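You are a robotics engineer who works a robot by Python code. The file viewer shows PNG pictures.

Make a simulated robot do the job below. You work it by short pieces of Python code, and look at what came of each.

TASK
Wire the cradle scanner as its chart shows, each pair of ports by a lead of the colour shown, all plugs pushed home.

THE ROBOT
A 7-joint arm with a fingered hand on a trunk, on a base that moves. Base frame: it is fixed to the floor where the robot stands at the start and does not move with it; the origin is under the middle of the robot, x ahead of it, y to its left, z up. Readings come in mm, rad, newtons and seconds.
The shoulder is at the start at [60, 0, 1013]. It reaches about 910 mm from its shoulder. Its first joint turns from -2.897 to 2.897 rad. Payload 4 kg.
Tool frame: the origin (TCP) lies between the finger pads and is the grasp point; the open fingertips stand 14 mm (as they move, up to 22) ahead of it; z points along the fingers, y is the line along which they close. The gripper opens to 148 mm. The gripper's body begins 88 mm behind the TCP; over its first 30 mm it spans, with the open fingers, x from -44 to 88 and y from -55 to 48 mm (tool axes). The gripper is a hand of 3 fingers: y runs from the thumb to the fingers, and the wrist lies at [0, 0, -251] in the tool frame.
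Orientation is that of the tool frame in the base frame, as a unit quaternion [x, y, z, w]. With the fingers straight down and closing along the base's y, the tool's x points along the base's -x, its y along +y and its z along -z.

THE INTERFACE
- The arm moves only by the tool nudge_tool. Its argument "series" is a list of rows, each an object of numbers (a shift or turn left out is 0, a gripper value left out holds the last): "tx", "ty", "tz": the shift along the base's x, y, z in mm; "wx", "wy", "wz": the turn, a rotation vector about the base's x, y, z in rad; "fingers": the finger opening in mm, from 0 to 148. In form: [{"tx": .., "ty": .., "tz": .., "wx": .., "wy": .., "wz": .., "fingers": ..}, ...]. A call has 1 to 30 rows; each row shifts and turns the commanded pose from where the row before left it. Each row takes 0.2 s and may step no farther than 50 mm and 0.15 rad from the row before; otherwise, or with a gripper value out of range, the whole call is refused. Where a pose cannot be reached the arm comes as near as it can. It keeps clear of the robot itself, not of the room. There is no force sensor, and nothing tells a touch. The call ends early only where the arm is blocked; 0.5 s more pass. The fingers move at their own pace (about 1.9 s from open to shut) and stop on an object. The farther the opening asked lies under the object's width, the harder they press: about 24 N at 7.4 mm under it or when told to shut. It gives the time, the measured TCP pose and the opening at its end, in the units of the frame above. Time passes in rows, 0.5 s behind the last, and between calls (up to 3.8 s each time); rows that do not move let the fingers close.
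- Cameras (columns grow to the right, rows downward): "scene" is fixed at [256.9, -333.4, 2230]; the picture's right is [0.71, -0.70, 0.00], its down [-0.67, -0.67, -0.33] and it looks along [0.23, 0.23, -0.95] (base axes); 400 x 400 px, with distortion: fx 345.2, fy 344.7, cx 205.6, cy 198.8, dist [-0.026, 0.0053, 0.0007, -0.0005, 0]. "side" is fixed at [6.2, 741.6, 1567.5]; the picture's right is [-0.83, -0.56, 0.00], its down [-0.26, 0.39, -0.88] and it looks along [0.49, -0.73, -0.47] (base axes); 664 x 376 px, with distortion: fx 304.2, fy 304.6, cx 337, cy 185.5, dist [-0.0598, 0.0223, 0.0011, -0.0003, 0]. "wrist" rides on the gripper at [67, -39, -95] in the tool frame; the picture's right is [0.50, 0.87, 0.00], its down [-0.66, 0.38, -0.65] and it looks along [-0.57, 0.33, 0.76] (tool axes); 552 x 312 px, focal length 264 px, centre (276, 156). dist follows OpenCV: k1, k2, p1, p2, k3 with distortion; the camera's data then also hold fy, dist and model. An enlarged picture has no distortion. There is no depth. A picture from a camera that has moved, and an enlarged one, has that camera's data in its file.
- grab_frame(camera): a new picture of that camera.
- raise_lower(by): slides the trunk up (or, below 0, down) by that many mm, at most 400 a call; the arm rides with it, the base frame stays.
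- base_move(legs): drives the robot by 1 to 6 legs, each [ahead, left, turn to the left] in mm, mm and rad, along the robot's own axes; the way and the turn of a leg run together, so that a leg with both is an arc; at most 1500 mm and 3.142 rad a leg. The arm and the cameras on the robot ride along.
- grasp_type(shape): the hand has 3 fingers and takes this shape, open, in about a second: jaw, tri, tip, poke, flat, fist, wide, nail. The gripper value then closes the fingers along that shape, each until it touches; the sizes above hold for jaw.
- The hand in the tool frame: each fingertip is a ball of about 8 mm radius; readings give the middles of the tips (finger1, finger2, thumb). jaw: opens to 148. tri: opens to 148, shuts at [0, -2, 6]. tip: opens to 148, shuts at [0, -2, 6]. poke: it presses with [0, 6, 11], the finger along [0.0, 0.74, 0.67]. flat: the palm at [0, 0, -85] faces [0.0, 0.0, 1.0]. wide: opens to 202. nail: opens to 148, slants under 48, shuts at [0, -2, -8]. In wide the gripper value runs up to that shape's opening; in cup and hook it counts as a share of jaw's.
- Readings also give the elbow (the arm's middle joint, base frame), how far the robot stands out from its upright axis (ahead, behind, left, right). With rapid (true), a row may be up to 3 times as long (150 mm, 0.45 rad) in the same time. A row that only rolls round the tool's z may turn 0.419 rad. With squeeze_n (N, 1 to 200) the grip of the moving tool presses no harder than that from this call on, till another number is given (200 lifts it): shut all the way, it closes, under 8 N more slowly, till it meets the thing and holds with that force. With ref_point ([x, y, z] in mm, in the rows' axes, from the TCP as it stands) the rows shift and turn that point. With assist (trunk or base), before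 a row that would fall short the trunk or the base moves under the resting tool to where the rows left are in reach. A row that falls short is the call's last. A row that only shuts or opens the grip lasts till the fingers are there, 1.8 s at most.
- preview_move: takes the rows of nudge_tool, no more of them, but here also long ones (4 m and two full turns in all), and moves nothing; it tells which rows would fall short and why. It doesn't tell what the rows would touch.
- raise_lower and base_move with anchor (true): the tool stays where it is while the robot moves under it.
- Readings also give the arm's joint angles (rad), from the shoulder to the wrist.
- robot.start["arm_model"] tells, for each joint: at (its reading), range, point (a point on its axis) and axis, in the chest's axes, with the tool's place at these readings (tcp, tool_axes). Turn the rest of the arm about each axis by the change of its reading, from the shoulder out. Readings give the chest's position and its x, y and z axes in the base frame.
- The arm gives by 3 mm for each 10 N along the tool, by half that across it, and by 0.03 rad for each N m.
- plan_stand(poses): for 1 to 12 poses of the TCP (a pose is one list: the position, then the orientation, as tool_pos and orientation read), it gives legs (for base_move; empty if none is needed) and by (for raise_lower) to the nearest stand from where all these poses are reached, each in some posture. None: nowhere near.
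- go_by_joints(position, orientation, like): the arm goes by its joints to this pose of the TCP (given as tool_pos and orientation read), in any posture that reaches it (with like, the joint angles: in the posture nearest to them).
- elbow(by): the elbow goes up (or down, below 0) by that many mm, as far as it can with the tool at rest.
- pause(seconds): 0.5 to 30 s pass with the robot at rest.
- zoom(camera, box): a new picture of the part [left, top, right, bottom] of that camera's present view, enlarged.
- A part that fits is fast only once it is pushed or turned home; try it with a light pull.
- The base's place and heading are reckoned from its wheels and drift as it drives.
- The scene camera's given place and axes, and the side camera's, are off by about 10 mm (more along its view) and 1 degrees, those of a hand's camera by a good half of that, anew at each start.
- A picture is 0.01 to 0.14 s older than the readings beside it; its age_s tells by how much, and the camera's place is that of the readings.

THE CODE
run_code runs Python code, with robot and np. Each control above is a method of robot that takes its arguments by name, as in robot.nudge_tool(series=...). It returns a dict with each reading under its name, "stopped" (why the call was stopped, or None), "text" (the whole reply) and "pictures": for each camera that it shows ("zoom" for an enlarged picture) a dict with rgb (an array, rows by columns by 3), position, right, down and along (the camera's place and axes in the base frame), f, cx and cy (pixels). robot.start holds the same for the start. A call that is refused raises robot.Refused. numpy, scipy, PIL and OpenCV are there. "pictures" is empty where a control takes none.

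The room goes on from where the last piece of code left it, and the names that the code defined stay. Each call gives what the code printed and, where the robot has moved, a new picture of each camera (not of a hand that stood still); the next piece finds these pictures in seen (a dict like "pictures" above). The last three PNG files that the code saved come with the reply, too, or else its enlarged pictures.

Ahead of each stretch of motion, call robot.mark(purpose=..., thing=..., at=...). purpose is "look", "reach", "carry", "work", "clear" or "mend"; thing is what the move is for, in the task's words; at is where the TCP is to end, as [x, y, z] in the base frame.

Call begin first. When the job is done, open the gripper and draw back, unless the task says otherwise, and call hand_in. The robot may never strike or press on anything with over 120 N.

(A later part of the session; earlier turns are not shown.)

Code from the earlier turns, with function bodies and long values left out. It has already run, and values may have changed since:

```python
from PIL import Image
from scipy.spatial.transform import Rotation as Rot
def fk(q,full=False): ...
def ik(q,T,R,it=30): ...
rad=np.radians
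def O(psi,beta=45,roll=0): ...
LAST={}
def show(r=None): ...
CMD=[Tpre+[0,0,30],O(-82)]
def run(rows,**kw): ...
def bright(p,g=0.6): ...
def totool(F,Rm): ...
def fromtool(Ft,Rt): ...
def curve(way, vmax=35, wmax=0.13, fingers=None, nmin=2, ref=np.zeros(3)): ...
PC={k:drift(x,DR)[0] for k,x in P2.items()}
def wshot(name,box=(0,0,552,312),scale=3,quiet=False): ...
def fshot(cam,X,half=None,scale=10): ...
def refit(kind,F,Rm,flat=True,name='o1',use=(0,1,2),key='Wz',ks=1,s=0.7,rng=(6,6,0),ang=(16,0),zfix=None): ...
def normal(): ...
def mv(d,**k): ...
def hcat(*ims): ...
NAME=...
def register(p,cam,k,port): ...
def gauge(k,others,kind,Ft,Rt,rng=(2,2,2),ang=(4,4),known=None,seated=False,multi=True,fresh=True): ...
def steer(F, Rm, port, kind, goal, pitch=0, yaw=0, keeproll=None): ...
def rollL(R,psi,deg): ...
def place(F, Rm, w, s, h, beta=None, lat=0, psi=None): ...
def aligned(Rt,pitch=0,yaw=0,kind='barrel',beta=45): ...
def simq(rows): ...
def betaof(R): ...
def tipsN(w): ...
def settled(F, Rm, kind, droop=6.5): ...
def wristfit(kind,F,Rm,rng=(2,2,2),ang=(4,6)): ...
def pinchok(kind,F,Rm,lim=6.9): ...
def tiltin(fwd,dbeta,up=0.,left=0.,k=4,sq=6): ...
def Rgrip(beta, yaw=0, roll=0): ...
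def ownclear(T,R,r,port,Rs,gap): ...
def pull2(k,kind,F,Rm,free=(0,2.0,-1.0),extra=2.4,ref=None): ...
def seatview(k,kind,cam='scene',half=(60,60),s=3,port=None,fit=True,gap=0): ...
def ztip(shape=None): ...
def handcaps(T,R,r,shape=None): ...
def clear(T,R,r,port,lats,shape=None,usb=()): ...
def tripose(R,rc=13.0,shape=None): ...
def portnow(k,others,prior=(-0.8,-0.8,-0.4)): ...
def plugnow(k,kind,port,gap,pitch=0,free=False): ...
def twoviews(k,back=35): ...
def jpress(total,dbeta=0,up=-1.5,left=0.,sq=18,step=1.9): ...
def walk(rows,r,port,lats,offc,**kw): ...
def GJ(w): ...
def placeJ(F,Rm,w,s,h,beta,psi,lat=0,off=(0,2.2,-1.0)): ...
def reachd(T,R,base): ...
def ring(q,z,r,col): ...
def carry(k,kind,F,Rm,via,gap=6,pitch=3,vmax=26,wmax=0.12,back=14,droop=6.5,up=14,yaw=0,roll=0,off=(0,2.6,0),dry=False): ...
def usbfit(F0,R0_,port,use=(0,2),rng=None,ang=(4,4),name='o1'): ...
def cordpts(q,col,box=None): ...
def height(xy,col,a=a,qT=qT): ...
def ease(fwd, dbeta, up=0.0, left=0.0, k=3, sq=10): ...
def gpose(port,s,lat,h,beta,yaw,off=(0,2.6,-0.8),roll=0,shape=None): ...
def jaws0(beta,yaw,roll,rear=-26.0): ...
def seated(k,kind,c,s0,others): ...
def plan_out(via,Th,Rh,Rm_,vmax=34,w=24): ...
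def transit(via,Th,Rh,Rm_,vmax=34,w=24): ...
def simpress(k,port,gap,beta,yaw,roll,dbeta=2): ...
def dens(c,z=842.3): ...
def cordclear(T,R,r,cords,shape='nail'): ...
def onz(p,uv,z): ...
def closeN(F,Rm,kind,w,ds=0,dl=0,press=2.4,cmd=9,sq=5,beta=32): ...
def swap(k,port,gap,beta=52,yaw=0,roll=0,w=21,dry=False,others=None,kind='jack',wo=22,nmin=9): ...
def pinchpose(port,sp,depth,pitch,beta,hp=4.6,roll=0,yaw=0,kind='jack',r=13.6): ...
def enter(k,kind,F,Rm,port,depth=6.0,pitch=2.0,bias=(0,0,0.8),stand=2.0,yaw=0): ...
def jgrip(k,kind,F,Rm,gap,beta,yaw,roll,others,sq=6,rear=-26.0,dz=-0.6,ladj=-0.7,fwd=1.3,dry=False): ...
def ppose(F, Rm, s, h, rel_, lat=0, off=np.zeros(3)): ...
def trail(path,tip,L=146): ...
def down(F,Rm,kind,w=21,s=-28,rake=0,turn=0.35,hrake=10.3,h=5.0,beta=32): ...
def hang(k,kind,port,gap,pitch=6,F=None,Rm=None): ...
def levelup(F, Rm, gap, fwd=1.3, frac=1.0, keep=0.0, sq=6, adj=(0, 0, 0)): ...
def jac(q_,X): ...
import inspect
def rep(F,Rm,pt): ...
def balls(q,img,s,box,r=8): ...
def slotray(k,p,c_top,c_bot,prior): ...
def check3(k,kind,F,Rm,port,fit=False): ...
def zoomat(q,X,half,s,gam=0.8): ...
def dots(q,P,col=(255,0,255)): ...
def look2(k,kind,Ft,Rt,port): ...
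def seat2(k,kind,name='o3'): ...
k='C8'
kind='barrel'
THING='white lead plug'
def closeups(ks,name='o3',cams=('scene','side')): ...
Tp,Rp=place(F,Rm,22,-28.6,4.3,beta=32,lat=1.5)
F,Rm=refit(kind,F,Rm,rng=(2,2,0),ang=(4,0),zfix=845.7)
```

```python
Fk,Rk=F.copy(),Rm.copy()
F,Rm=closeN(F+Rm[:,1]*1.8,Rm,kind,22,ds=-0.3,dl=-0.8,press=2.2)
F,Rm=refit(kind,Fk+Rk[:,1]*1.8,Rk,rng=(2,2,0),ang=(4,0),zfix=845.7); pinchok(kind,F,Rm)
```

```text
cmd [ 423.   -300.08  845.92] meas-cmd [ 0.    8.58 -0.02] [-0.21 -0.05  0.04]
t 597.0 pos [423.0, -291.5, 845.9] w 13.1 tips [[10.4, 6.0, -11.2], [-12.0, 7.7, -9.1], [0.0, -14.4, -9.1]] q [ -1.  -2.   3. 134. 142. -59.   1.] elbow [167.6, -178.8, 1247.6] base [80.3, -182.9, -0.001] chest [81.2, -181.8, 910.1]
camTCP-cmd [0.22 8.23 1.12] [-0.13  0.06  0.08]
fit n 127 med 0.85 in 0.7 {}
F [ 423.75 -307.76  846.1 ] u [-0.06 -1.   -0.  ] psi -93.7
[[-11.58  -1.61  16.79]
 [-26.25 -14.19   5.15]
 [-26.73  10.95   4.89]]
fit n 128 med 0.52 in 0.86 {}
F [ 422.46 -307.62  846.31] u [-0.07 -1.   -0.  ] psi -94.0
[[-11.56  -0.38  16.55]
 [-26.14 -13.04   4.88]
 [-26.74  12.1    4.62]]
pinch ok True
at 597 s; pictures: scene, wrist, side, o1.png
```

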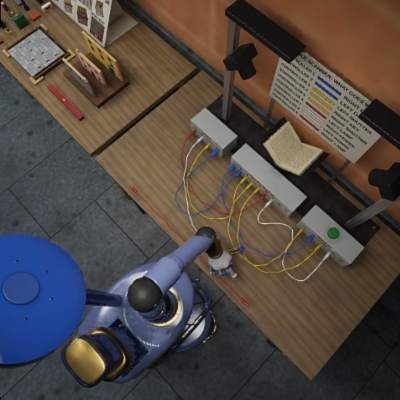

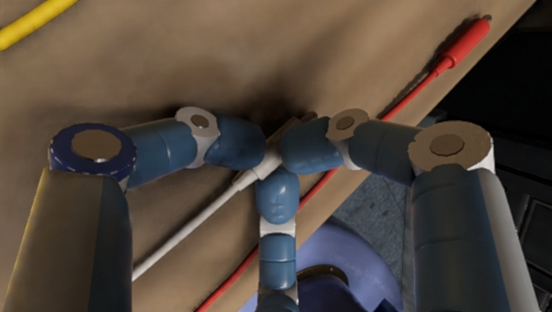

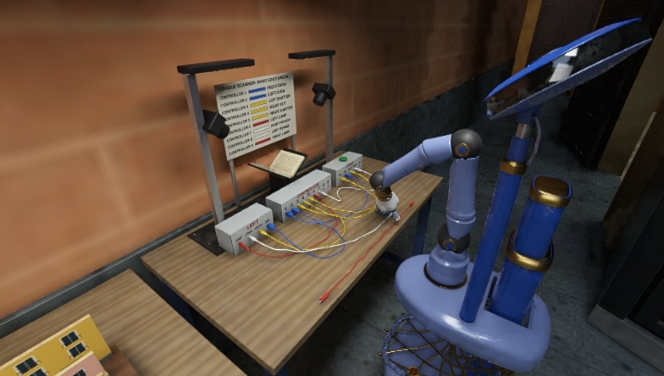

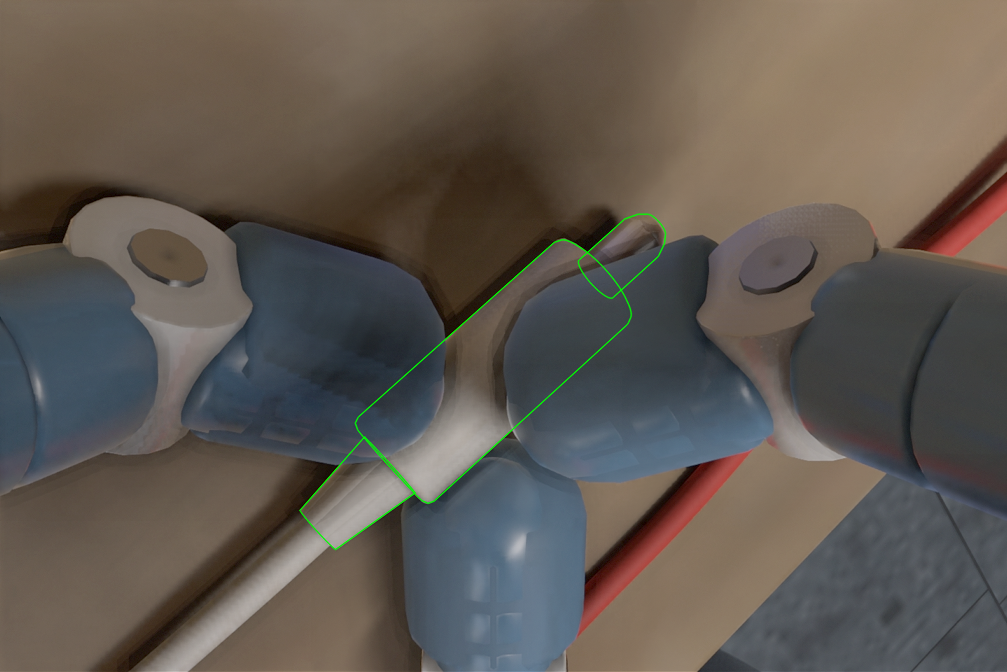

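```python
Ft,Rt=settled(F,Rm,kind,1.5); Rg=aligned(Rt,3,0,kind); tip_t=Ft+Rt[:,0]*9
for roll in (0,-10,-15,-20,-25):
    R_=Rot.from_rotvec(-normal()*rad(roll)).as_matrix()@Rg
    print(roll,[clear(PC[k]+normal()*dp-R_@tip_t,R_,r_,PC[k],[36,72],'nail') for dp,r_ in((3.8,13.5),(3.8,16.5))])
for roll in (0,-8,-12,-16,-20):
  for yaw in (0,-6):
    s0=jaws0(50,yaw,roll); Tg,Rg_=gpose(PC[k],s0,0,0,50,yaw,off=(0,0,0),roll=roll,shape='jaw')
    print('jaw',roll,yaw,clear(Tg-normal()*5-[0,0,3.5],Rg_,17.7,PC[k],[36],'jaw'),clear(Tg+normal()*1,Rg_,13.5,PC[k],[36],'jaw'))
via=[((445,-312,893),O(-82,34)),((545,-295,938),rollL(O(-42,36),-42,6)),((665,-260,922),rollL(O(-5,37),0,18))]
rows=carry(k,kind,F,Rm,via,gap=5.5,pitch=3,droop=1.5,up=12,roll=-20,off=(-0.5,6.8,-1.5),vmax=24,wmax=0.11,dry=True); print(simq(rows)[::3].round(0))
```

```text
0 [{36: (-3.2, -6.3), 72: (26.3, 16.9), 'table': 32.7, 'panel': -7.8}, {36: (-4.0, -8.8), 72: (24.8, 15.8), 'table': 31.8, 'panel': -9.6}]
-10 [{36: (-0.5, -1.9), 72: (29.8, 25.4), 'table': 27.4, 'panel': -7.8}, {36: (-1.6, -3.5), 72: (27.8, 24.5), 'table': 26.0, 'panel': -9.6}]
-15 [{36: (1.6, 0.7), 72: (31.4, 29.8), 'table': 24.6, 'panel': -7.8}, {36: (0.5, -0.6), 72: (29.3, 28.5), 'table': 23.0, 'panel': -9.6}]
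-20 [{36: (3.9, 3.4), 72: (32.9, 33.3), 'table': 21.9, 'panel': -7.8}, {36: (2.8, 2.4), 72: (31.0, 31.0), 'table': 20.1, 'panel': -9.6}]
-25 [{36: (6.2, 6.1), 72: (34.7, 35.5), 'table': 19.2, 'panel': -7.8}, {36: (5.2, 5.1), 72: (32.9, 33.1), 'table': 17.3, 'panel': -9.6}]
jaw 0 0 {36: (1.2, -7.1), 'table': 23.6, 'panel': 6.6} {36: (-0.1, -2.1), 'table': 28.7, 'panel': 3.3}
jaw 0 -6 {36: (3.1, -4.6), 'table': 23.5, 'panel': 5.4} {36: (2.1, 0.1), 'table': 28.6, 'panel': 2.1}
jaw -8 0 {36: (0.7, -3.7), 'table': 21.4, 'panel': 6.6} {36: (1.5, 1.4), 'table': 27.0, 'panel': 3.3}
jaw -8 -6 {36: (2.7, -1.7), 'table': 21.2, 'panel': 5.4} {36: (3.5, 3.1), 'table': 26.8, 'panel': 2.1}
jaw -12 0 {36: (0.9, -2.5), 'table': 20.1, 'panel': 6.6} {36: (2.7, 2.8), 'table': 25.9, 'panel': 3.3}
jaw -12 -6 {36: (2.9, -0.6), 'table': 19.9, 'panel': 5.4} {36: (4.4, 4.3), 'table': 25.7, 'panel': 2.1}
jaw -16 0 {36: (1.5, -1.0), 'table': 18.8, 'panel': 6.6} {36: (4.0, 4.2), 'table': 24.9, 'panel': 3.3}
jaw -16 -6 {36: (3.2, 0.5), 'table': 18.6, 'panel': 5.4} {36: (5.1, 5.5), 'table': 24.7, 'panel': 2.1}
jaw -20 0 {36: (2.3, 0.6), 'table': 17.6, 'panel': 6.6} {36: (4.7, 5.7), 'table': 23.9, 'panel': 3.3}
jaw -20 -6 {36: (3.7, 1.9), 'table': 17.3, 'panel': 5.4} {36: (5.6, 6.8), 'table': 23.6, 'panel': 2.1}
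22 rows; beta 34.1 q [[-10.0, -13.0, -15.0, 128.0, 154.0, -32.0, -70.0], [-14.0, 29.0, -42.0, 98.0, 250.0, -50.0, -177.0]] max step 23.0
[[  -0.   -2.    3.  134.  142.  -59.   -0.]
 [  -3.   -7.    4.  131.  141.  -62.  -11.]
 [  -4.  -13.    1.  131.  141.  -53.  -28.]
 [  -6.  -14.   -6.  130.  144.  -41.  -49.]
 [ -15.  -11.  -22.  126.  163.  -29.  -83.]
 [ -30.    0.  -47.  118.  213.  -31. -144.]
 [ -20.   18.  -46.  108.  242.  -45. -173.]
 [ -14.   29.  -42.   98.  250.  -50. -177.]]
at 597 s; pictures: scene, wrist, side
```

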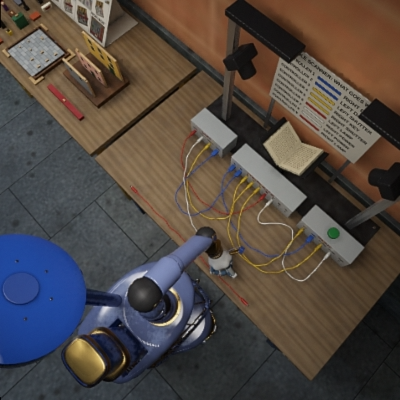

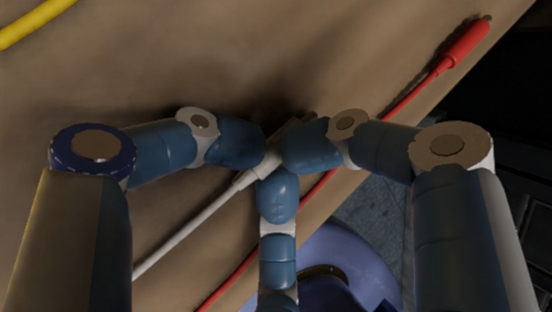

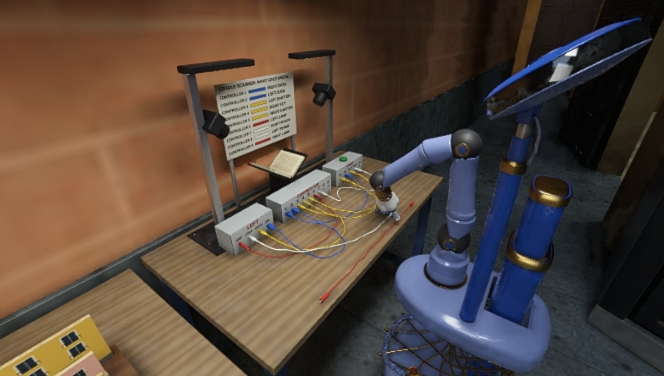

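```python
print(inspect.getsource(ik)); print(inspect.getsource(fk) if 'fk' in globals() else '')
am=robot.start['arm_model']; print({k_:v for k_,v in am.items() if k_!='joints'} if isinstance(am,dict) else am)
print(robot.preview_move(series=rows)['text'])
```

```text
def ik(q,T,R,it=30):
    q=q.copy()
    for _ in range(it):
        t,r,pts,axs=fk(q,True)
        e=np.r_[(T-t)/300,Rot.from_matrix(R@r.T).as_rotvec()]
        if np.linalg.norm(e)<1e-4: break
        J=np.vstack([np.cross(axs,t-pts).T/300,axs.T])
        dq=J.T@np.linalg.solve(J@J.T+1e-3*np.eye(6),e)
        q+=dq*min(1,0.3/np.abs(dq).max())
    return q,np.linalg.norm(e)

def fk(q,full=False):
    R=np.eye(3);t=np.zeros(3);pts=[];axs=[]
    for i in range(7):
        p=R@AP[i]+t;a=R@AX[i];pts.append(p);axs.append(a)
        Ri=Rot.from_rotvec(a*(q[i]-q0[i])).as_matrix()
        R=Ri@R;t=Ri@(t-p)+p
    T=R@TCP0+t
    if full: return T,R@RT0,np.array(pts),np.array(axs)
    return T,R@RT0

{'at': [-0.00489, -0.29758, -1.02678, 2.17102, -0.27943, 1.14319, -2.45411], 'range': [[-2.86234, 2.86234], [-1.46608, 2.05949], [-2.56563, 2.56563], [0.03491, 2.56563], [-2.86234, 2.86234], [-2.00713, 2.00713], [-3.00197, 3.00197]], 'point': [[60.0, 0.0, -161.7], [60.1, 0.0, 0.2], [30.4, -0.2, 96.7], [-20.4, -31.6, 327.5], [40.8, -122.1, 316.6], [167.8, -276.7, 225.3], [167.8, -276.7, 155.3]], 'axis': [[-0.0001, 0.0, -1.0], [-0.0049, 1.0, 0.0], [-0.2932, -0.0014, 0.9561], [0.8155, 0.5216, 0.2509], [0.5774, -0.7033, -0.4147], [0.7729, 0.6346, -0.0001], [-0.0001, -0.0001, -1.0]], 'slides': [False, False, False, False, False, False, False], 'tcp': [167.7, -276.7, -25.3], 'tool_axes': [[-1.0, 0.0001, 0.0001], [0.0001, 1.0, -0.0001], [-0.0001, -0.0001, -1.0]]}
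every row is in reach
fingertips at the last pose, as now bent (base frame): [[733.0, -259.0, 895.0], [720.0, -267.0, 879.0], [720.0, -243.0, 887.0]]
at 597 s; pictures: scene, wrist, side
```

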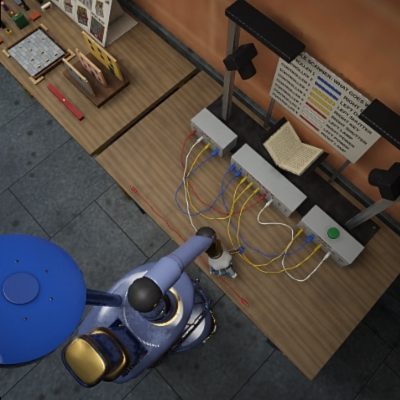

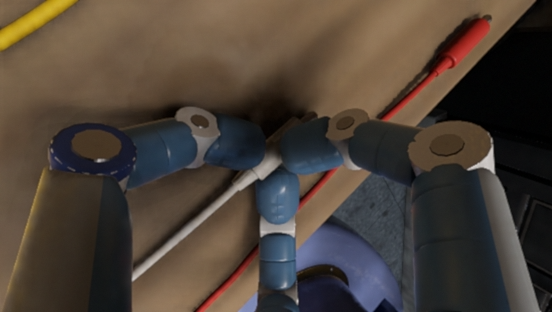

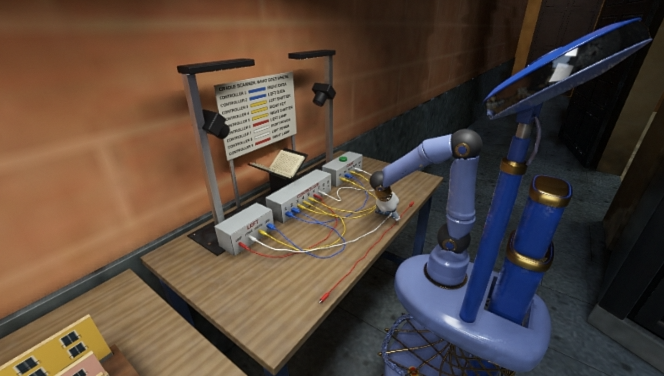

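```python
LIM=np.array(robot.start['arm_model']['range'])
def jac(q):
    t,r,pts,axs=fk(q,True); return np.vstack([np.cross(axs,t-pts).T/300,axs.T]),pts
def family(T,R,C,q,steps=40,ds=0.08):
    q,e_=ik(q,T-C,R,100); out=[]
    if e_>1e-3: return out
    for sg in(1,-1):
        qq=q.copy(); prev=None
        for i in range(steps):
            J,pts=jac(qq); nv=np.linalg.svd(J)[2][-1]
            nv=nv*sg*np.sign(nv[2]) if prev is None else nv*np.sign(nv@prev); prev=nv
            out.append((sg*i,np.degrees(qq),pts[3]+C)); qq,e_=ik(qq+nv*ds,T-C,R)
    return sorted(out,key=lambda x:x[0])
qn=np.array(LAST['joint angles']); Cn=np.array(LAST['chest position'])
R_=Rot.from_rotvec(-normal()*rad(-18)).as_matrix()@Rg; T_=PC['C8']-R_@tip_t
for dy,dz in((0,0),(-280,0),(-280,100)):
    print('stand',dy,dz)
    for i,q_,el in family(T_,R_,Cn+[0,dy,dz],np.radians([0,30,0,100,200,-45,-140.]),steps=60)[::8]: print('  ',i,q_.round(0),el.round(0))
```

```text
stand 0 0
   -59 [ -10.  111. -145.   97.  348. -126. -138.] [ 466. -147.  820.]
   -51 [ -21.  100. -128.   97.  325. -119. -155.] [464. -88. 872.]
   -43 [ -30.   85. -112.   97.  305. -107. -169.] [449. -46. 951.]
   -35 [ -34.   67.  -95.   97.  287.  -89. -177.] [ 417.  -38. 1044.]
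   -27 [ -33.   48.  -77.   97.  271.  -70. -180.] [ 377.  -73. 1128.]
   -19 [ -23.   34.  -55.   97.  255.  -53. -178.] [ 341. -130. 1179.]
   -11 [  -6.   26.  -29.   97.  241.  -43. -172.] [ 318. -182. 1199.]
   -3 [  14.   24.   -4.   97.  228.  -35. -164.] [ 304. -224. 1204.]
   4 [  30.   24.   17.   97.  214.  -31. -154.] [ 294. -258. 1202.]
   12 [  46.   28.   38.   97.  194.  -28. -139.] [ 286. -297. 1194.]
   20 [  56.   34.   55.   97.  170.  -27. -121.] [ 280. -337. 1178.]
   28 [  64.   43.   70.   97.  145.  -31. -102.] [ 277. -379. 1149.]
   36 [ 67.  55.  85.  97. 121. -41. -86.] [ 282. -426. 1098.]
   44 [ 67.  73. 100.  97. 100. -58. -78.] [ 301. -461. 1016.]
   52 [ 60.  91. 117.  97.  83. -78. -77.] [ 336. -459.  922.]
stand -280 0
   -59 [ -41.  112. -150.   96.  333. -113. -117.] [ 397. -264.  811.]
   -51 [ -54.  102. -131.   96.  314. -103. -131.] [ 360. -207.  864.]
   -43 [ -64.   86. -113.   96.  296.  -87. -142.] [ 320. -176.  946.]
   -35 [ -68.   67.  -95.   96.  280.  -68. -148.] [ 289. -187. 1042.]
   -27 [ -67.   49.  -77.   96.  263.  -49. -149.] [ 275. -237. 1125.]
   -19 [ -58.   35.  -56.   96.  245.  -34. -142.] [ 278. -300. 1174.]
   -11 [ -44.   28.  -34.   96.  225.  -25. -130.] [ 287. -349. 1194.]
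   -3 [ -29.   25.  -14.   96.  204.  -21. -114.] [ 297. -385. 1201.]
   4 [-17.  24.   2.  96. 185. -20. -99.] [ 305. -411. 1202.]
   12 [ -3.  25.  20.  96. 162. -20. -81.] [ 316. -441. 1200.]
   20 [ 11.  29.  39.  96. 140. -24. -64.] [ 330. -474. 1191.]
   28 [ 23.  36.  59.  96. 118. -32. -49.] [ 352. -517. 1170.]
   36 [ 31.  51.  79.  96.  99. -47. -42.] [ 386. -567. 1119.]
   44 [ 32.  69.  97.  96.  82. -66. -41.] [ 426. -596. 1034.]
   52 [ 27.  88. 114.  96.  66. -85. -47.] [ 457. -582.  938.]
stand -280 100
   -59 [ -51.  121. -136.  102.  331. -102. -123.] [ 351. -244.  858.]
   -51 [ -62.  107. -116.  102.  315.  -91. -137.] [ 323. -188.  928.]
   -43 [ -68.   88.  -98.  102.  300.  -75. -150.] [ 301. -164. 1027.]
   -35 [ -68.   68.  -80.  102.  288.  -56. -159.] [ 294. -186. 1133.]
   -27 [ -60.   50.  -60.  102.  276.  -36. -165.] [ 303. -245. 1214.]
   -19 [ -45.   38.  -36.  102.  263.  -20. -165.] [ 319. -312. 1257.]
   -11 [ -30.   34.  -15.  102.  244.  -10. -153.] [ 334. -363. 1270.]
   -3 [ -21.   33.   -4.  102.  219.   -6. -132.] [ 342. -387. 1273.]
   4 [ -17.   33.    2.  102.  196.   -5. -111.] [ 346. -399. 1273.]
   12 [-13.  33.   7. 102. 170.  -5. -86.] [ 349. -410. 1272.]
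   20 [ -8.  34.  13. 102. 143.  -6. -61.] [ 353. -422. 1271.]
   28 [ -1.  35.  23. 102. 118. -10. -39.] [ 361. -444. 1267.]
   36 [ 13.  41.  43. 102.  97. -20. -27.] [ 380. -492. 1249.]
   44 [ 26.  54.  66. 102.  84. -37. -26.] [ 408. -555. 1197.]
   52 [ 32.  73.  85. 102.  72. -56. -32.] [ 435. -600. 1107.]
at 597 s; pictures: none, as the robot has not moved
```

```python
def ikc(q,T,R,it=60):
    q=q.copy()
    for _ in range(it):
        t,r,pts,axs=fk(q,True); e=np.r_[(T-t)/300,Rot.from_matrix(R@r.T).as_rotvec()]
        if np.linalg.norm(e)<1e-4: break
        J=np.vstack([np.cross(axs,t-pts).T/300,axs.T]); free=np.ones(7,bool)
        for _2 in range(3):
            Jf=J*free; dq=Jf.T@np.linalg.solve(Jf@Jf.T+1e-3*np.eye(6),e)
            bad=((q>=LIM[:,1]-1e-6)&(dq>0))|((q<=LIM[:,0]+1e-6)&(dq<0))
            if not bad.any(): break
            free&=~bad
        q=np.clip(q+dq*min(1,0.3/np.abs(dq).max()),LIM[:,0],LIM[:,1])
    return q,np.linalg.norm(e),pts[3]
def simc(rows,q=None):
    q=np.array(LAST['joint angles']) if q is None else q; C=np.array(LAST['chest position']); A=np.array(LAST['chest axes']).T; T,R=CMD[0].copy(),CMD[1].copy(); out=[]
    for w in rows:
        T=T+[w.get('tx',0),w.get('ty',0),w.get('tz',0)]; R=Rot.from_rotvec([w.get('wx',0),w.get('wy',0),w.get('wz',0)]).as_matrix()@R
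        q,e_,el=ikc(q,A.T@(T-C),A.T@R); out.append(np.r_[np.degrees(q),e_*300,el+C])
    return np.array(out)
np.set_printoptions(linewidth=150)
print(simc(rows).round(0))
# a path that turns the heading late and rolls last
via2=[((445,-312,893),O(-90,34)),((560,-295,938),O(-62,36)),((660,-262,925),O(-14,37))]
rows2=carry(k,kind,F,Rm,via2,gap=5.5,pitch=3,droop=1.5,up=12,roll=-18,off=(-0.5,6.8,-1.5),vmax=24,wmax=0.09,dry=True); print(simc(rows2).round(0))
```

```text
[[  -0.   -2.    3.  134.  142.  -59.   -0.    0.  164. -180. 1248.]
 [  -0.   -3.    2.  133.  143.  -60.   -2.    0.  159. -180. 1248.]
 [  -1.   -6.    3.  132.  142.  -61.   -7.    0.  141. -180. 1249.]
 [  -3.   -7.    4.  131.  141.  -62.  -11.    0.  133. -179. 1249.]
 [  -3.  -10.    4.  131.  141.  -60.  -16.    0.  121. -180. 1248.]
 [  -3.  -11.    3.  131.  141.  -57.  -22.    0.  111. -182. 1247.]
 [  -4.  -13.    1.  131.  141.  -53.  -28.    0.  102. -183. 1247.]
 [  -4.  -14.   -1.  130.  141.  -50.  -35.    0.   96. -185. 1246.]
 [  -5.  -14.   -3.  130.  142.  -46.  -42.    0.   93. -188. 1245.]
 [  -6.  -14.   -6.  130.  144.  -41.  -49.    0.   93. -190. 1245.]
 [  -7.  -14.   -9.  129.  147.  -36.  -58.    0.   96. -194. 1246.]
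 [ -10.  -13.  -15.  128.  154.  -32.  -70.    0.  104. -198. 1246.]
 [ -15.  -11.  -22.  126.  163.  -29.  -83.    0.  115. -203. 1247.]
 [ -42.  -12.  -48.  124.  164.  -28.  -90.    0.  127. -232. 1245.]
 [ -66.  -15.  -71.  122.  163.  -27.  -95.    0.  141. -266. 1238.]
 [ -80.  -20.  -85.  118.  164.  -28. -102.    0.  158. -296. 1229.]
 [ -90.  -26.  -93.  114.  163.  -29. -108.    0.  177. -331. 1212.]
 [ -97.  -29.  -98.  111.  161.  -29. -109.    0.  197. -346. 1201.]
 [-103.  -32. -104.  108.  159.  -29. -109.    0.  218. -357. 1190.]
 [-108.  -36. -108.  104.  157.  -28. -110.    0.  240. -367. 1176.]
 [-113.  -39. -111.  100.  156.  -29. -110.    0.  260. -374. 1162.]
 [-116.  -41. -113.   98.  155.  -30. -110.    0.  271. -374. 1157.]]
25 rows; beta 34.5 q [[-2.0, -1.0, 2.0, 118.0, 141.0, -45.0, -47.0], [21.0, 23.0, 5.0, 98.0, 223.0, -34.0, -162.0]] max step 17.4
[[  -0.   -2.    3.  134.  142.  -59.   -0.    0.  164. -180. 1248.]
 [  -0.   -3.    2.  133.  143.  -60.   -2.    0.  159. -180. 1248.]
 [  -1.   -4.    3.  130.  143.  -63.   -4.    0.  152. -179. 1249.]
 [  -2.   -4.    4.  127.  143.  -66.   -5.    0.  156. -178. 1248.]
 [  -3.   -4.    5.  125.  142.  -66.  -10.    0.  154. -178. 1249.]
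 [  -3.   -4.    5.  123.  141.  -65.  -14.    0.  156. -178. 1248.]
 [  -3.   -3.    5.  120.  141.  -63.  -19.    0.  162. -178. 1248.]
 [  -3.   -2.    4.  118.  140.  -62.  -24.    0.  167. -178. 1248.]
 [  -3.   -1.    4.  117.  140.  -59.  -28.    0.  172. -178. 1247.]
 [  -3.   -1.    4.  116.  139.  -56.  -32.    0.  173. -178. 1247.]
 [  -3.   -1.    3.  117.  140.  -52.  -37.    0.  173. -178. 1247.]
 [  -2.   -1.    3.  117.  140.  -49.  -42.    0.  171. -179. 1247.]
 [  -2.   -1.    2.  118.  141.  -45.  -47.    0.  170. -179. 1248.]
 [  -1.   -2.    2.  118.  142.  -42.  -53.    0.  168. -180. 1248.]
 [  -1.   -2.    1.  118.  144.  -38.  -59.    0.  168. -181. 1248.]
 [  -1.   -2.   -0.  119.  148.  -35.  -67.    0.  169. -182. 1248.]
 [  -0.   -1.   -1.  119.  152.  -31.  -76.    0.  171. -183. 1247.]
 [   1.   -0.   -2.  118.  158.  -28.  -86.    0.  177. -184. 1247.]
 [  32.    1.   27.  117.  164.  -26.  -97.    0.  185. -189. 1246.]
 [  64.    7.   60.  115.  164.  -26. -101.    0.  195. -220. 1242.]
 [  66.   13.   62.  112.  164.  -25. -105.    0.  209. -255. 1234.]
 [  66.   21.   62.  109.  163.  -25. -109.    0.  226. -291. 1219.]
 [  65.   28.   63.  106.  163.  -26. -112.    0.  244. -326. 1199.]
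 [  64.   35.   64.  100.  163.  -28. -116.    0.  262. -354. 1176.]
 [  61.   37.   62.   98.  162.  -28. -115.    0.  272. -354. 1171.]]
at 597 s; pictures: scene, wrist, side
```

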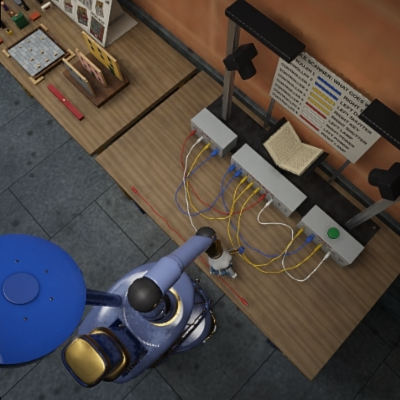

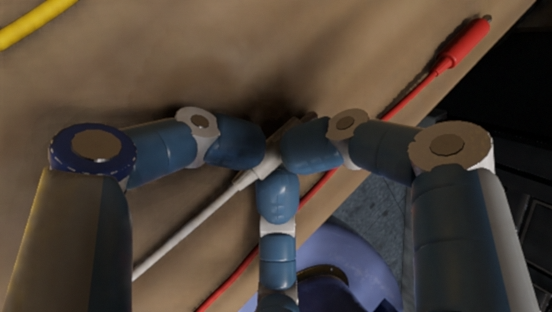

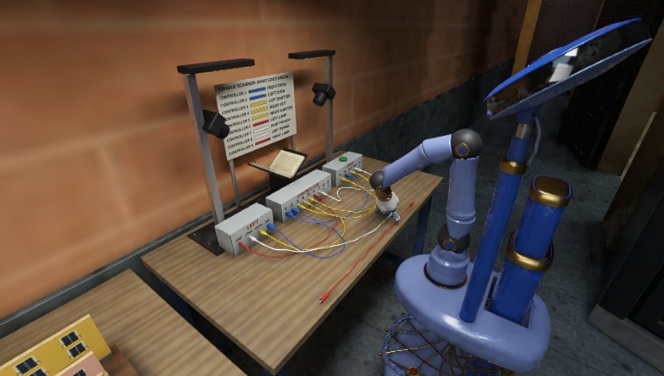

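```python
via3=[((450,-312,893),O(-90,34)),((600,-292,942),O(-66,35)),((700,-266,930),O(-26,35)),((722,-258,905),rollL(O(-6,36),0,11))]
rows3=carry(k,kind,F,Rm,via3,gap=5.5,pitch=3,droop=1.5,up=12,roll=-18,off=(-0.5,6.8,-1.5),vmax=26,wmax=0.09,back=12,dry=True); S=simc(rows3); print(S.round(0)); print(np.abs(np.diff(S[:,:7],axis=0)).max(0).round(0))
walk(rows3[-30:],13.5,PC[k],[36],np.array([-0.5,6.8,-1.5]),shape='nail') if False else None
T_,R_=CMD[0].copy(),CMD[1].copy()
for i,w in enumerate(rows3):
    T_=T_+[w.get('tx',0),w.get('ty',0),w.get('tz',0)]; R_=Rot.from_rotvec([w.get('wx',0),w.get('wy',0),w.get('wz',0)]).as_matrix()@R_
    if i>len(rows3)-10: print(i,clear(T_+[-0.5,6.8,-1.5],R_,13.5,PC[k],[36,72],'nail'))
```

```text
25 rows; beta 34.5 q [[0.0, 9.0, 5.0, 104.0, 142.0, -52.0, -45.0], [41.0, 25.0, 31.0, 98.0, 204.0, -29.0, -148.0]] max step 13.5
[[  -0.   -2.    3.  134.  142.  -59.   -0.    0.  164. -180. 1248.]
 [  -0.   -3.    2.  133.  143.  -60.   -2.    0.  158. -180. 1248.]
 [  -1.   -4.    3.  130.  143.  -64.   -4.    0.  154. -179. 1249.]
 [  -2.   -3.    4.  126.  143.  -66.   -6.    0.  161. -178. 1248.]
 [  -3.   -2.    5.  122.  142.  -66.  -10.    0.  166. -178. 1248.]
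 [  -3.   -0.    5.  119.  142.  -66.  -14.    0.  176. -177. 1247.]
 [  -3.    2.    5.  115.  142.  -66.  -18.    0.  188. -176. 1245.]
 [  -3.    4.    5.  111.  141.  -65.  -22.    0.  201. -176. 1243.]
 [  -2.    6.    5.  107.  141.  -64.  -26.    0.  213. -176. 1241.]
 [  -2.    8.    5.  105.  141.  -62.  -30.    0.  221. -176. 1239.]
 [  -2.    8.    5.  105.  141.  -59.  -34.    0.  224. -176. 1239.]
 [  -1.    8.    5.  104.  141.  -56.  -39.    0.  227. -177. 1238.]
 [   0.    9.    5.  104.  142.  -52.  -45.    0.  229. -179. 1237.]
 [   1.    9.    6.  104.  143.  -49.  -50.    0.  232. -180. 1237.]
 [   3.   10.    6.  104.  145.  -45.  -56.    0.  234. -182. 1236.]
 [   5.   10.    7.  104.  147.  -42.  -63.    0.  236. -185. 1235.]
 [   7.   10.    7.  104.  150.  -39.  -70.    0.  237. -188. 1235.]
 [   9.   11.    9.  104.  154.  -36.  -79.    0.  238. -192. 1234.]
 [  14.   11.   11.  104.  162.  -32.  -90.    0.  238. -198. 1234.]
 [  34.   12.   31.  105.  164.  -31.  -96.    0.  237. -223. 1232.]
 [  50.   16.   47.  105.  163.  -29. -101.    0.  238. -254. 1226.]
 [  57.   21.   56.  104.  164.  -29. -107.    0.  242. -284. 1217.]
 [  62.   27.   60.  103.  164.  -28. -112.    0.  249. -317. 1201.]
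 [  64.   35.   63.  101.  164.  -28. -117.    0.  261. -350. 1178.]
 [  61.   36.   61.   98.  163.  -28. -116.    0.  273. -352. 1172.]]
[20.  7. 20.  4.  8.  4. 11.]
16 {36: (65.5, 49.1), 72: (71.6, 55.8), 'table': 84.2, 'panel': 70.7}
17 {36: (60.6, 46.0), 72: (68.1, 53.3), 'table': 81.7, 'panel': 63.1}
18 {36: (56.8, 43.1), 72: (66.0, 51.5), 'table': 77.5, 'panel': 57.2}
19 {36: (52.7, 38.8), 72: (63.8, 48.7), 'table': 71.3, 'panel': 51.8}
20 {36: (47.6, 33.3), 72: (61.0, 45.2), 'table': 63.5, 'panel': 45.9}
21 {36: (40.8, 26.8), 72: (57.1, 41.5), 'table': 54.6, 'panel': 38.8}
22 {36: (30.7, 17.1), 72: (50.4, 36.9), 'table': 40.8, 'panel': 29.6}
23 {36: (18.0, 6.8), 72: (42.5, 35.0), 'table': 25.2, 'panel': 15.5}
24 {36: (9.0, 3.5), 72: (36.2, 33.4), 'table': 22.9, 'panel': 3.0}
at 597 s; pictures: scene, wrist, side
```

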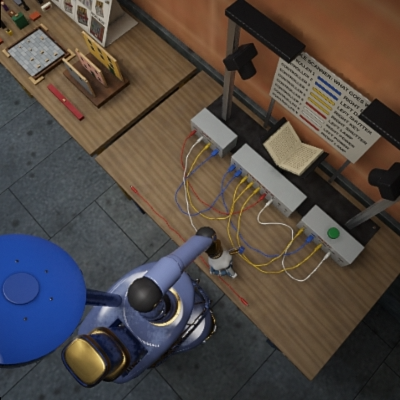

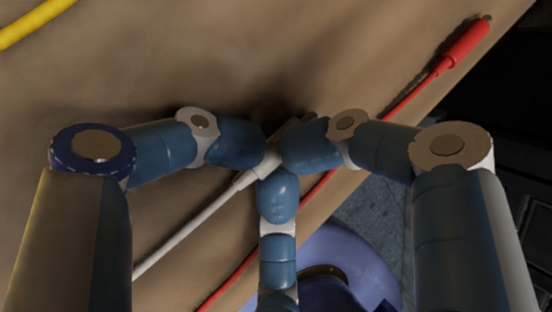

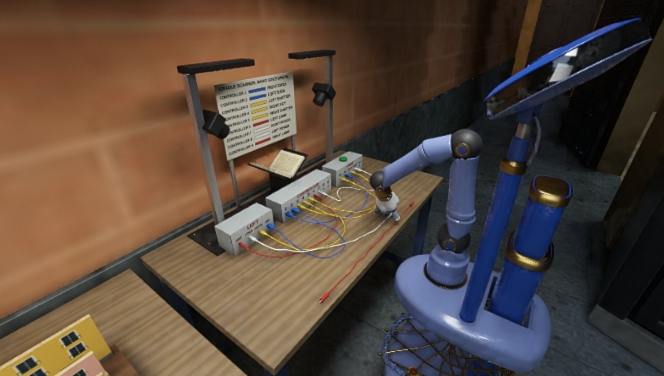

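```python
Rfin=Rot.from_rotvec(-normal()*rad(-18)).as_matrix()@Rg
via4=[((450,-312,893),O(-90,34)),((600,-292,942),O(-66,35)),((700,-268,932),O(-28,35)),((718,-259,906),Rfin)]
rows4=carry(k,kind,F,Rm,via4,gap=6.5,pitch=3,droop=1.5,up=12,roll=-18,off=(-0.5,6.0,-1.5),vmax=26,wmax=0.085,back=12,dry=True); S=simc(rows4); print(S[-11:].round(0))
assert len(rows4)<=30
Ft,Rt=settled(F,Rm,kind,1.5)
robot.mark(purpose='carry',thing=THING+' to '+NAME[k],at=(PC[k]-normal()*6.5-Rfin@tip_t).tolist())
run(rows4[:-3]); show(); print(LAST['text'][:300])
```

```text
27 rows; beta 34.5 q [[1.0, 10.0, 6.0, 103.0, 143.0, -50.0, -49.0], [39.0, 25.0, 28.0, 98.0, 207.0, -30.0, -150.0]] max step 13.5
[[   6.   11.    7.  102.  149.  -41.  -67.    0.  241. -187. 1234.]
 [   8.   11.    8.  103.  152.  -38.  -75.    0.  240. -191. 1234.]
 [  12.   10.   10.  104.  159.  -34.  -84.    0.  236. -196. 1235.]
 [  27.   11.   24.  105.  164.  -31.  -92.    0.  233. -212. 1235.]
 [  48.   13.   45.  106.  164.  -30.  -97.    0.  230. -241. 1232.]
 [  60.   18.   58.  106.  164.  -29. -101.    0.  228. -270. 1225.]
 [  67.   22.   65.  106.  164.  -29. -106.    0.  227. -299. 1216.]
 [  70.   28.   69.  105.  164.  -29. -112.    0.  230. -329. 1202.]
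 [  71.   32.   70.  104.  164.  -29. -115.    0.  236. -351. 1188.]
 [  65.   35.   65.  101.  161.  -28. -114.    0.  260. -356. 1175.]
 [  62.   37.   63.   98.  160.  -28. -114.    0.  271. -356. 1170.]]
cmd [ 689.65 -257.72  910.81] meas-cmd [-0.55  7.32 -1.01] [ 0.15 -0.   -0.1 ]
t 602.5 pos [689.1, -250.4, 909.8] w 10.4 tips [[9.2, 4.3, -9.6], [-12.2, 7.0, -7.9], [0.3, -13.4, -7.7]] q [  71.   28.   71.  106.  160.  -28. -108.] elbow [231.3, -332.3, 1199.2] base [80.2, -182.9, -0.001] chest [81.4, -182.0, 910.4]
clock: 602.5
tool_pos: [689.1, -250.4, 909.8]
orientation: [0.927, 0.169, 0.332, -0.04]
width: 10.4
shape: nail
fingertips: [[9.2, 4.3, -9.6], [-12.2, 7.0, -7.9], [0.3, -13.4, -7.7]]
joint angles: [1.232, 0.494, 1.237, 1.848, 2.801, -0.497, -1.878]
elbow: [231.3, -332.3, 1199.2]
joints allow a turn
at 602 s; pictures: scene, wrist, side
```

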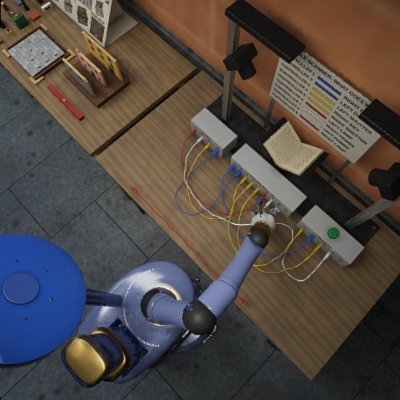

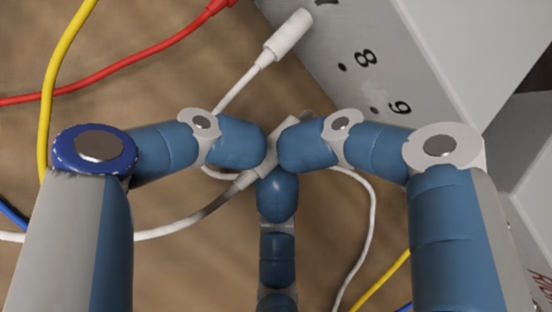

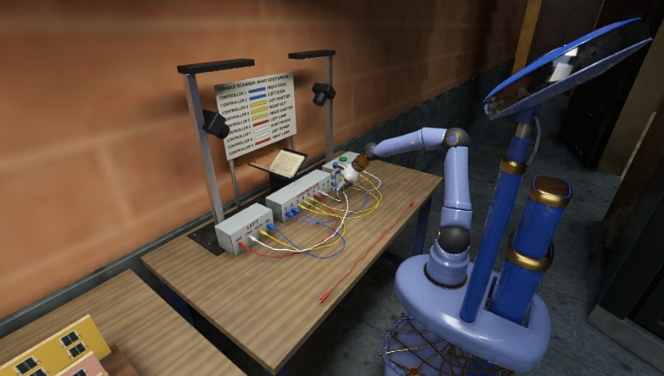

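```python
goal=PC[k]-normal()*6.5+[-1.5,-0.7,0]-np.array([-0.5,7.0,-1.2])
rows=curve([(goal-normal()*16+[0,0,6],Rfin),(goal,Rfin)],vmax=16,wmax=0.085,ref=tip_t); print(simc(rows)[-1].round(0))
run(rows); show()
F,Rm,port,e=gauge(k,['C9'],kind,Ft,Rt,rng=(3,3,3),ang=(10,10),known=(np.array([-1.,0,0]),2.))
```

```text
[  63.   38.   65.   98.  156.  -29. -111.    0.  271. -363. 1166.]
cmd [ 729.52 -261.89  880.96] meas-cmd [-0.22  9.69 -2.46] [ 0.   -0.12 -0.19]
t 603.9 pos [729.3, -252.2, 878.5] w 10.5 tips [[9.2, 4.3, -9.6], [-12.2, 7.0, -7.9], [0.3, -13.4, -7.7]] q [  65.   42.   70.   99.  145.  -30. -102.] elbow [272.7, -378.2, 1151.8] base [80.3, -182.9, -0.001] chest [81.4, -181.9, 909.7]
camTCP-cmd [ 0.69  9.07 -1.57] [-0.03  0.03 -0.03]
   C8 q 1.0 grow 0.03 on z [-1.92  0.82  0.  ] 
   C9 q 0.09 grow 0.04 on z [-4.36 -0.76  0.  ] DROP
fit n 118 med 0.43 in 0.87 {}
wrist TIP (in,left,up) [-4.79  0.83 -2.48] yaw,pitch [-1.3  -0.14] roll 18.2
fit n 146 med 0.46 in 0.88 {}
three TIP (in,left,up) [-4.79  0.8  -2.57] yaw,pitch [-1.37 -0.33] roll 18.2
shift [-1.66  0.66 -0.52] in tool [ 9.97  6.04 11.46] [0.68 0.42 0.59]
[[-13.78  -4.25  15.47]
 [-26.25 -13.36   0.32]
 [-26.24   9.32   7.95]]
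at 604 s; pictures: scene, wrist, side, o2.png, o1.png
```

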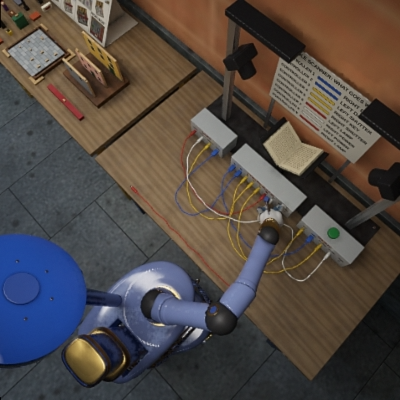

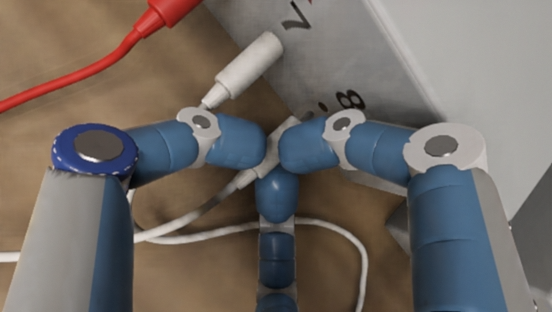

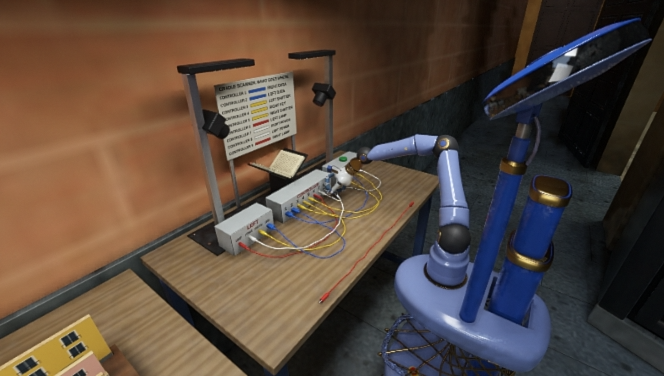

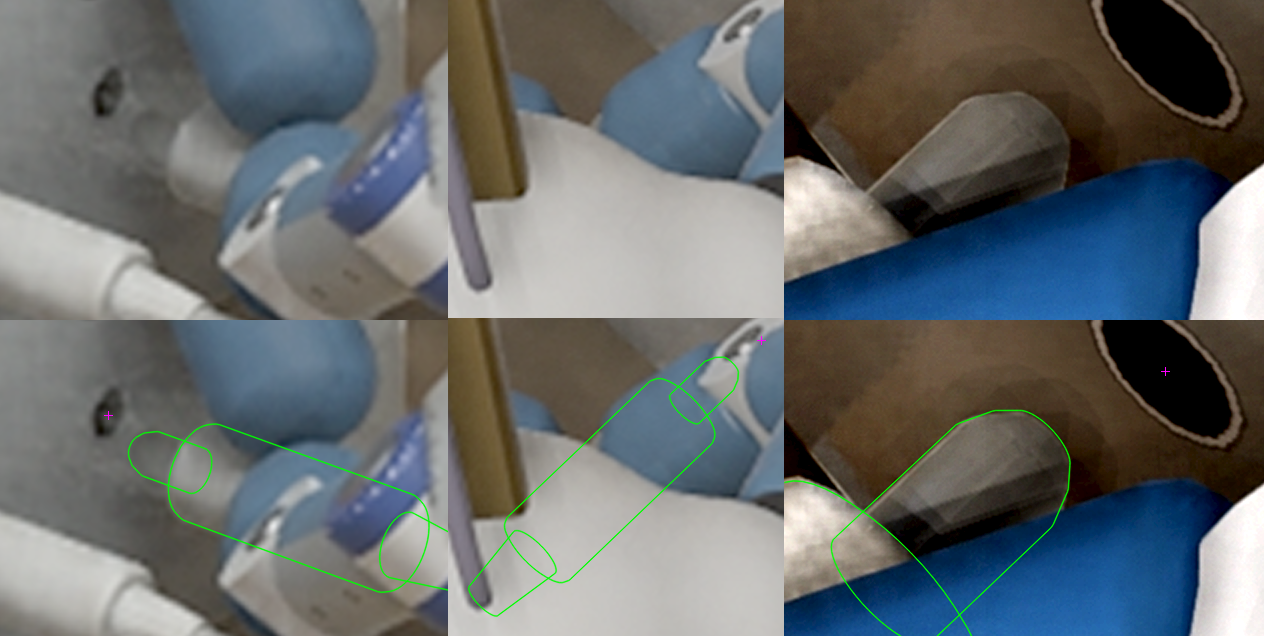

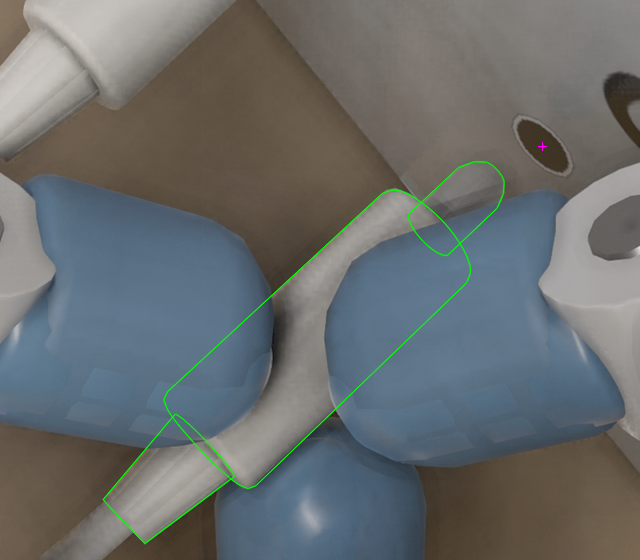

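```python
Ft,Rt=totool(F,Rm)
P_,R_,tip_t=steer(F,Rm,port,kind,(-1.9,0.2,0.0),pitch=4.0,yaw=0)
robot.mark(purpose='carry',thing=THING+' to '+NAME[k],at=(P_-R_@tip_t).tolist())
run(curve([(P_-normal()*2.0,R_),(P_,R_)],vmax=3.5,wmax=0.05,ref=tip_t)); show(); print('beta',betaof(CMD[1]))
F,Rm,port2,e=look2(k,kind,Ft,Rt,port)
```

```text
cmd [ 732.31 -263.13  881.62] meas-cmd [-0.41  8.23 -1.02] [-0.04 -0.21 -0.18]
t 605.1 pos [731.9, -254.9, 880.6] w 10.4 tips [[9.2, 4.3, -9.6], [-12.2, 7.0, -7.9], [0.3, -13.4, -7.7]] q [  68.   44.   73.  102.  140.  -25. -100.] elbow [265.2, -392.0, 1148.4] base [80.3, -182.9, -0.001] chest [81.5, -182.1, 911.5]
beta 38.77920336969768
camTCP-cmd [-1.06  6.05 -1.43] [-0.1   0.12 -0.21]
port q 1.0 0.04 [-2.9  -2.16 -0.38]
fit n 119 med 0.45 in 0.82 {}
TIP [-2.51 -0.04  0.37] yaw,pitch [-0.06  5.17] roll 18.0
at 605 s; pictures: scene, wrist, side, o2.png
```

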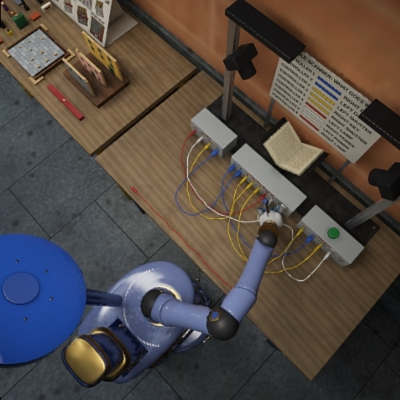

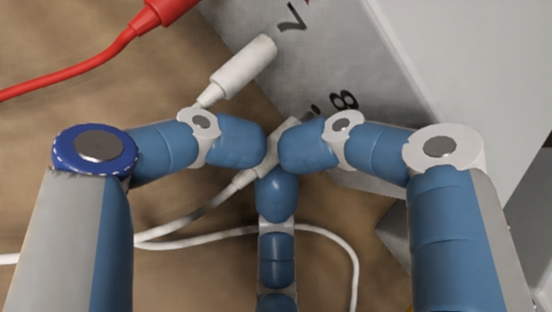

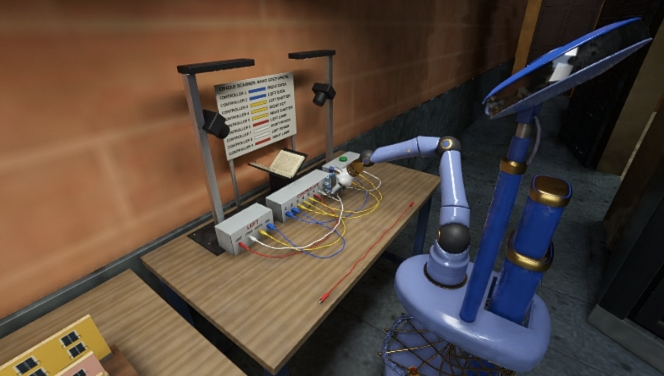

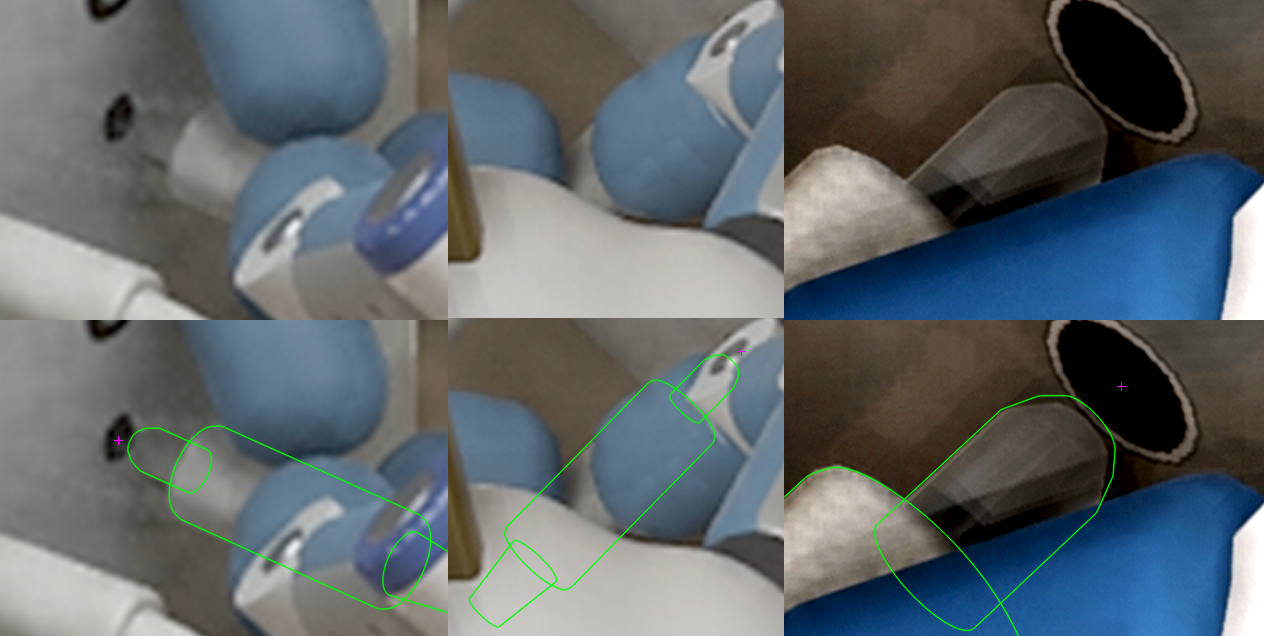

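```python
robot.mark(purpose='work',thing=THING+' into '+NAME[k],at=(CMD[0]+normal()*8).tolist())
run([mv((1.4,0,0.1)),mv((1.9,0,0)),mv((1.9,0,0))]); show()
wshot('Wz',(160,60,400,220),6); Fa,Ra=fromtool(Ft,Rt)
F,Rm,pt,gap=wristfit(kind,Fa,Ra,rng=(2,1,1),ang=(2,4)); twoviews(k,back=25)
```

```text
cmd [ 737.51 -263.22  881.72] meas-cmd [-1.91  7.62 -1.62] [-0.04 -0.21 -0.18]
t 606.1 pos [735.6, -255.6, 880.1] w 10.9 tips [[9.2, 4.3, -9.6], [-12.2, 7.0, -7.9], [0.3, -13.4, -7.7]] q [  67.   44.   73.  101.  139.  -26. -100.] elbow [265.7, -391.3, 1147.4] base [80.2, -182.9, -0.001] chest [81.4, -182.1, 911.5]
camTCP-cmd [-1.51  7.91 -1.25] [-0.11 -0.01 -0.22]
fit n 90 med 0.37 in 0.9 {}
rim: score 0.44 gap 7.6 offset 0.2 0.0
yaw,pitch [0.33 4.68]
[[-13.09  -4.31  15.77]
 [-25.81 -13.35   0.79]
 [-25.52   9.34   8.35]]
at 606 s; pictures: scene, wrist, side, o1.png, o2.png
```

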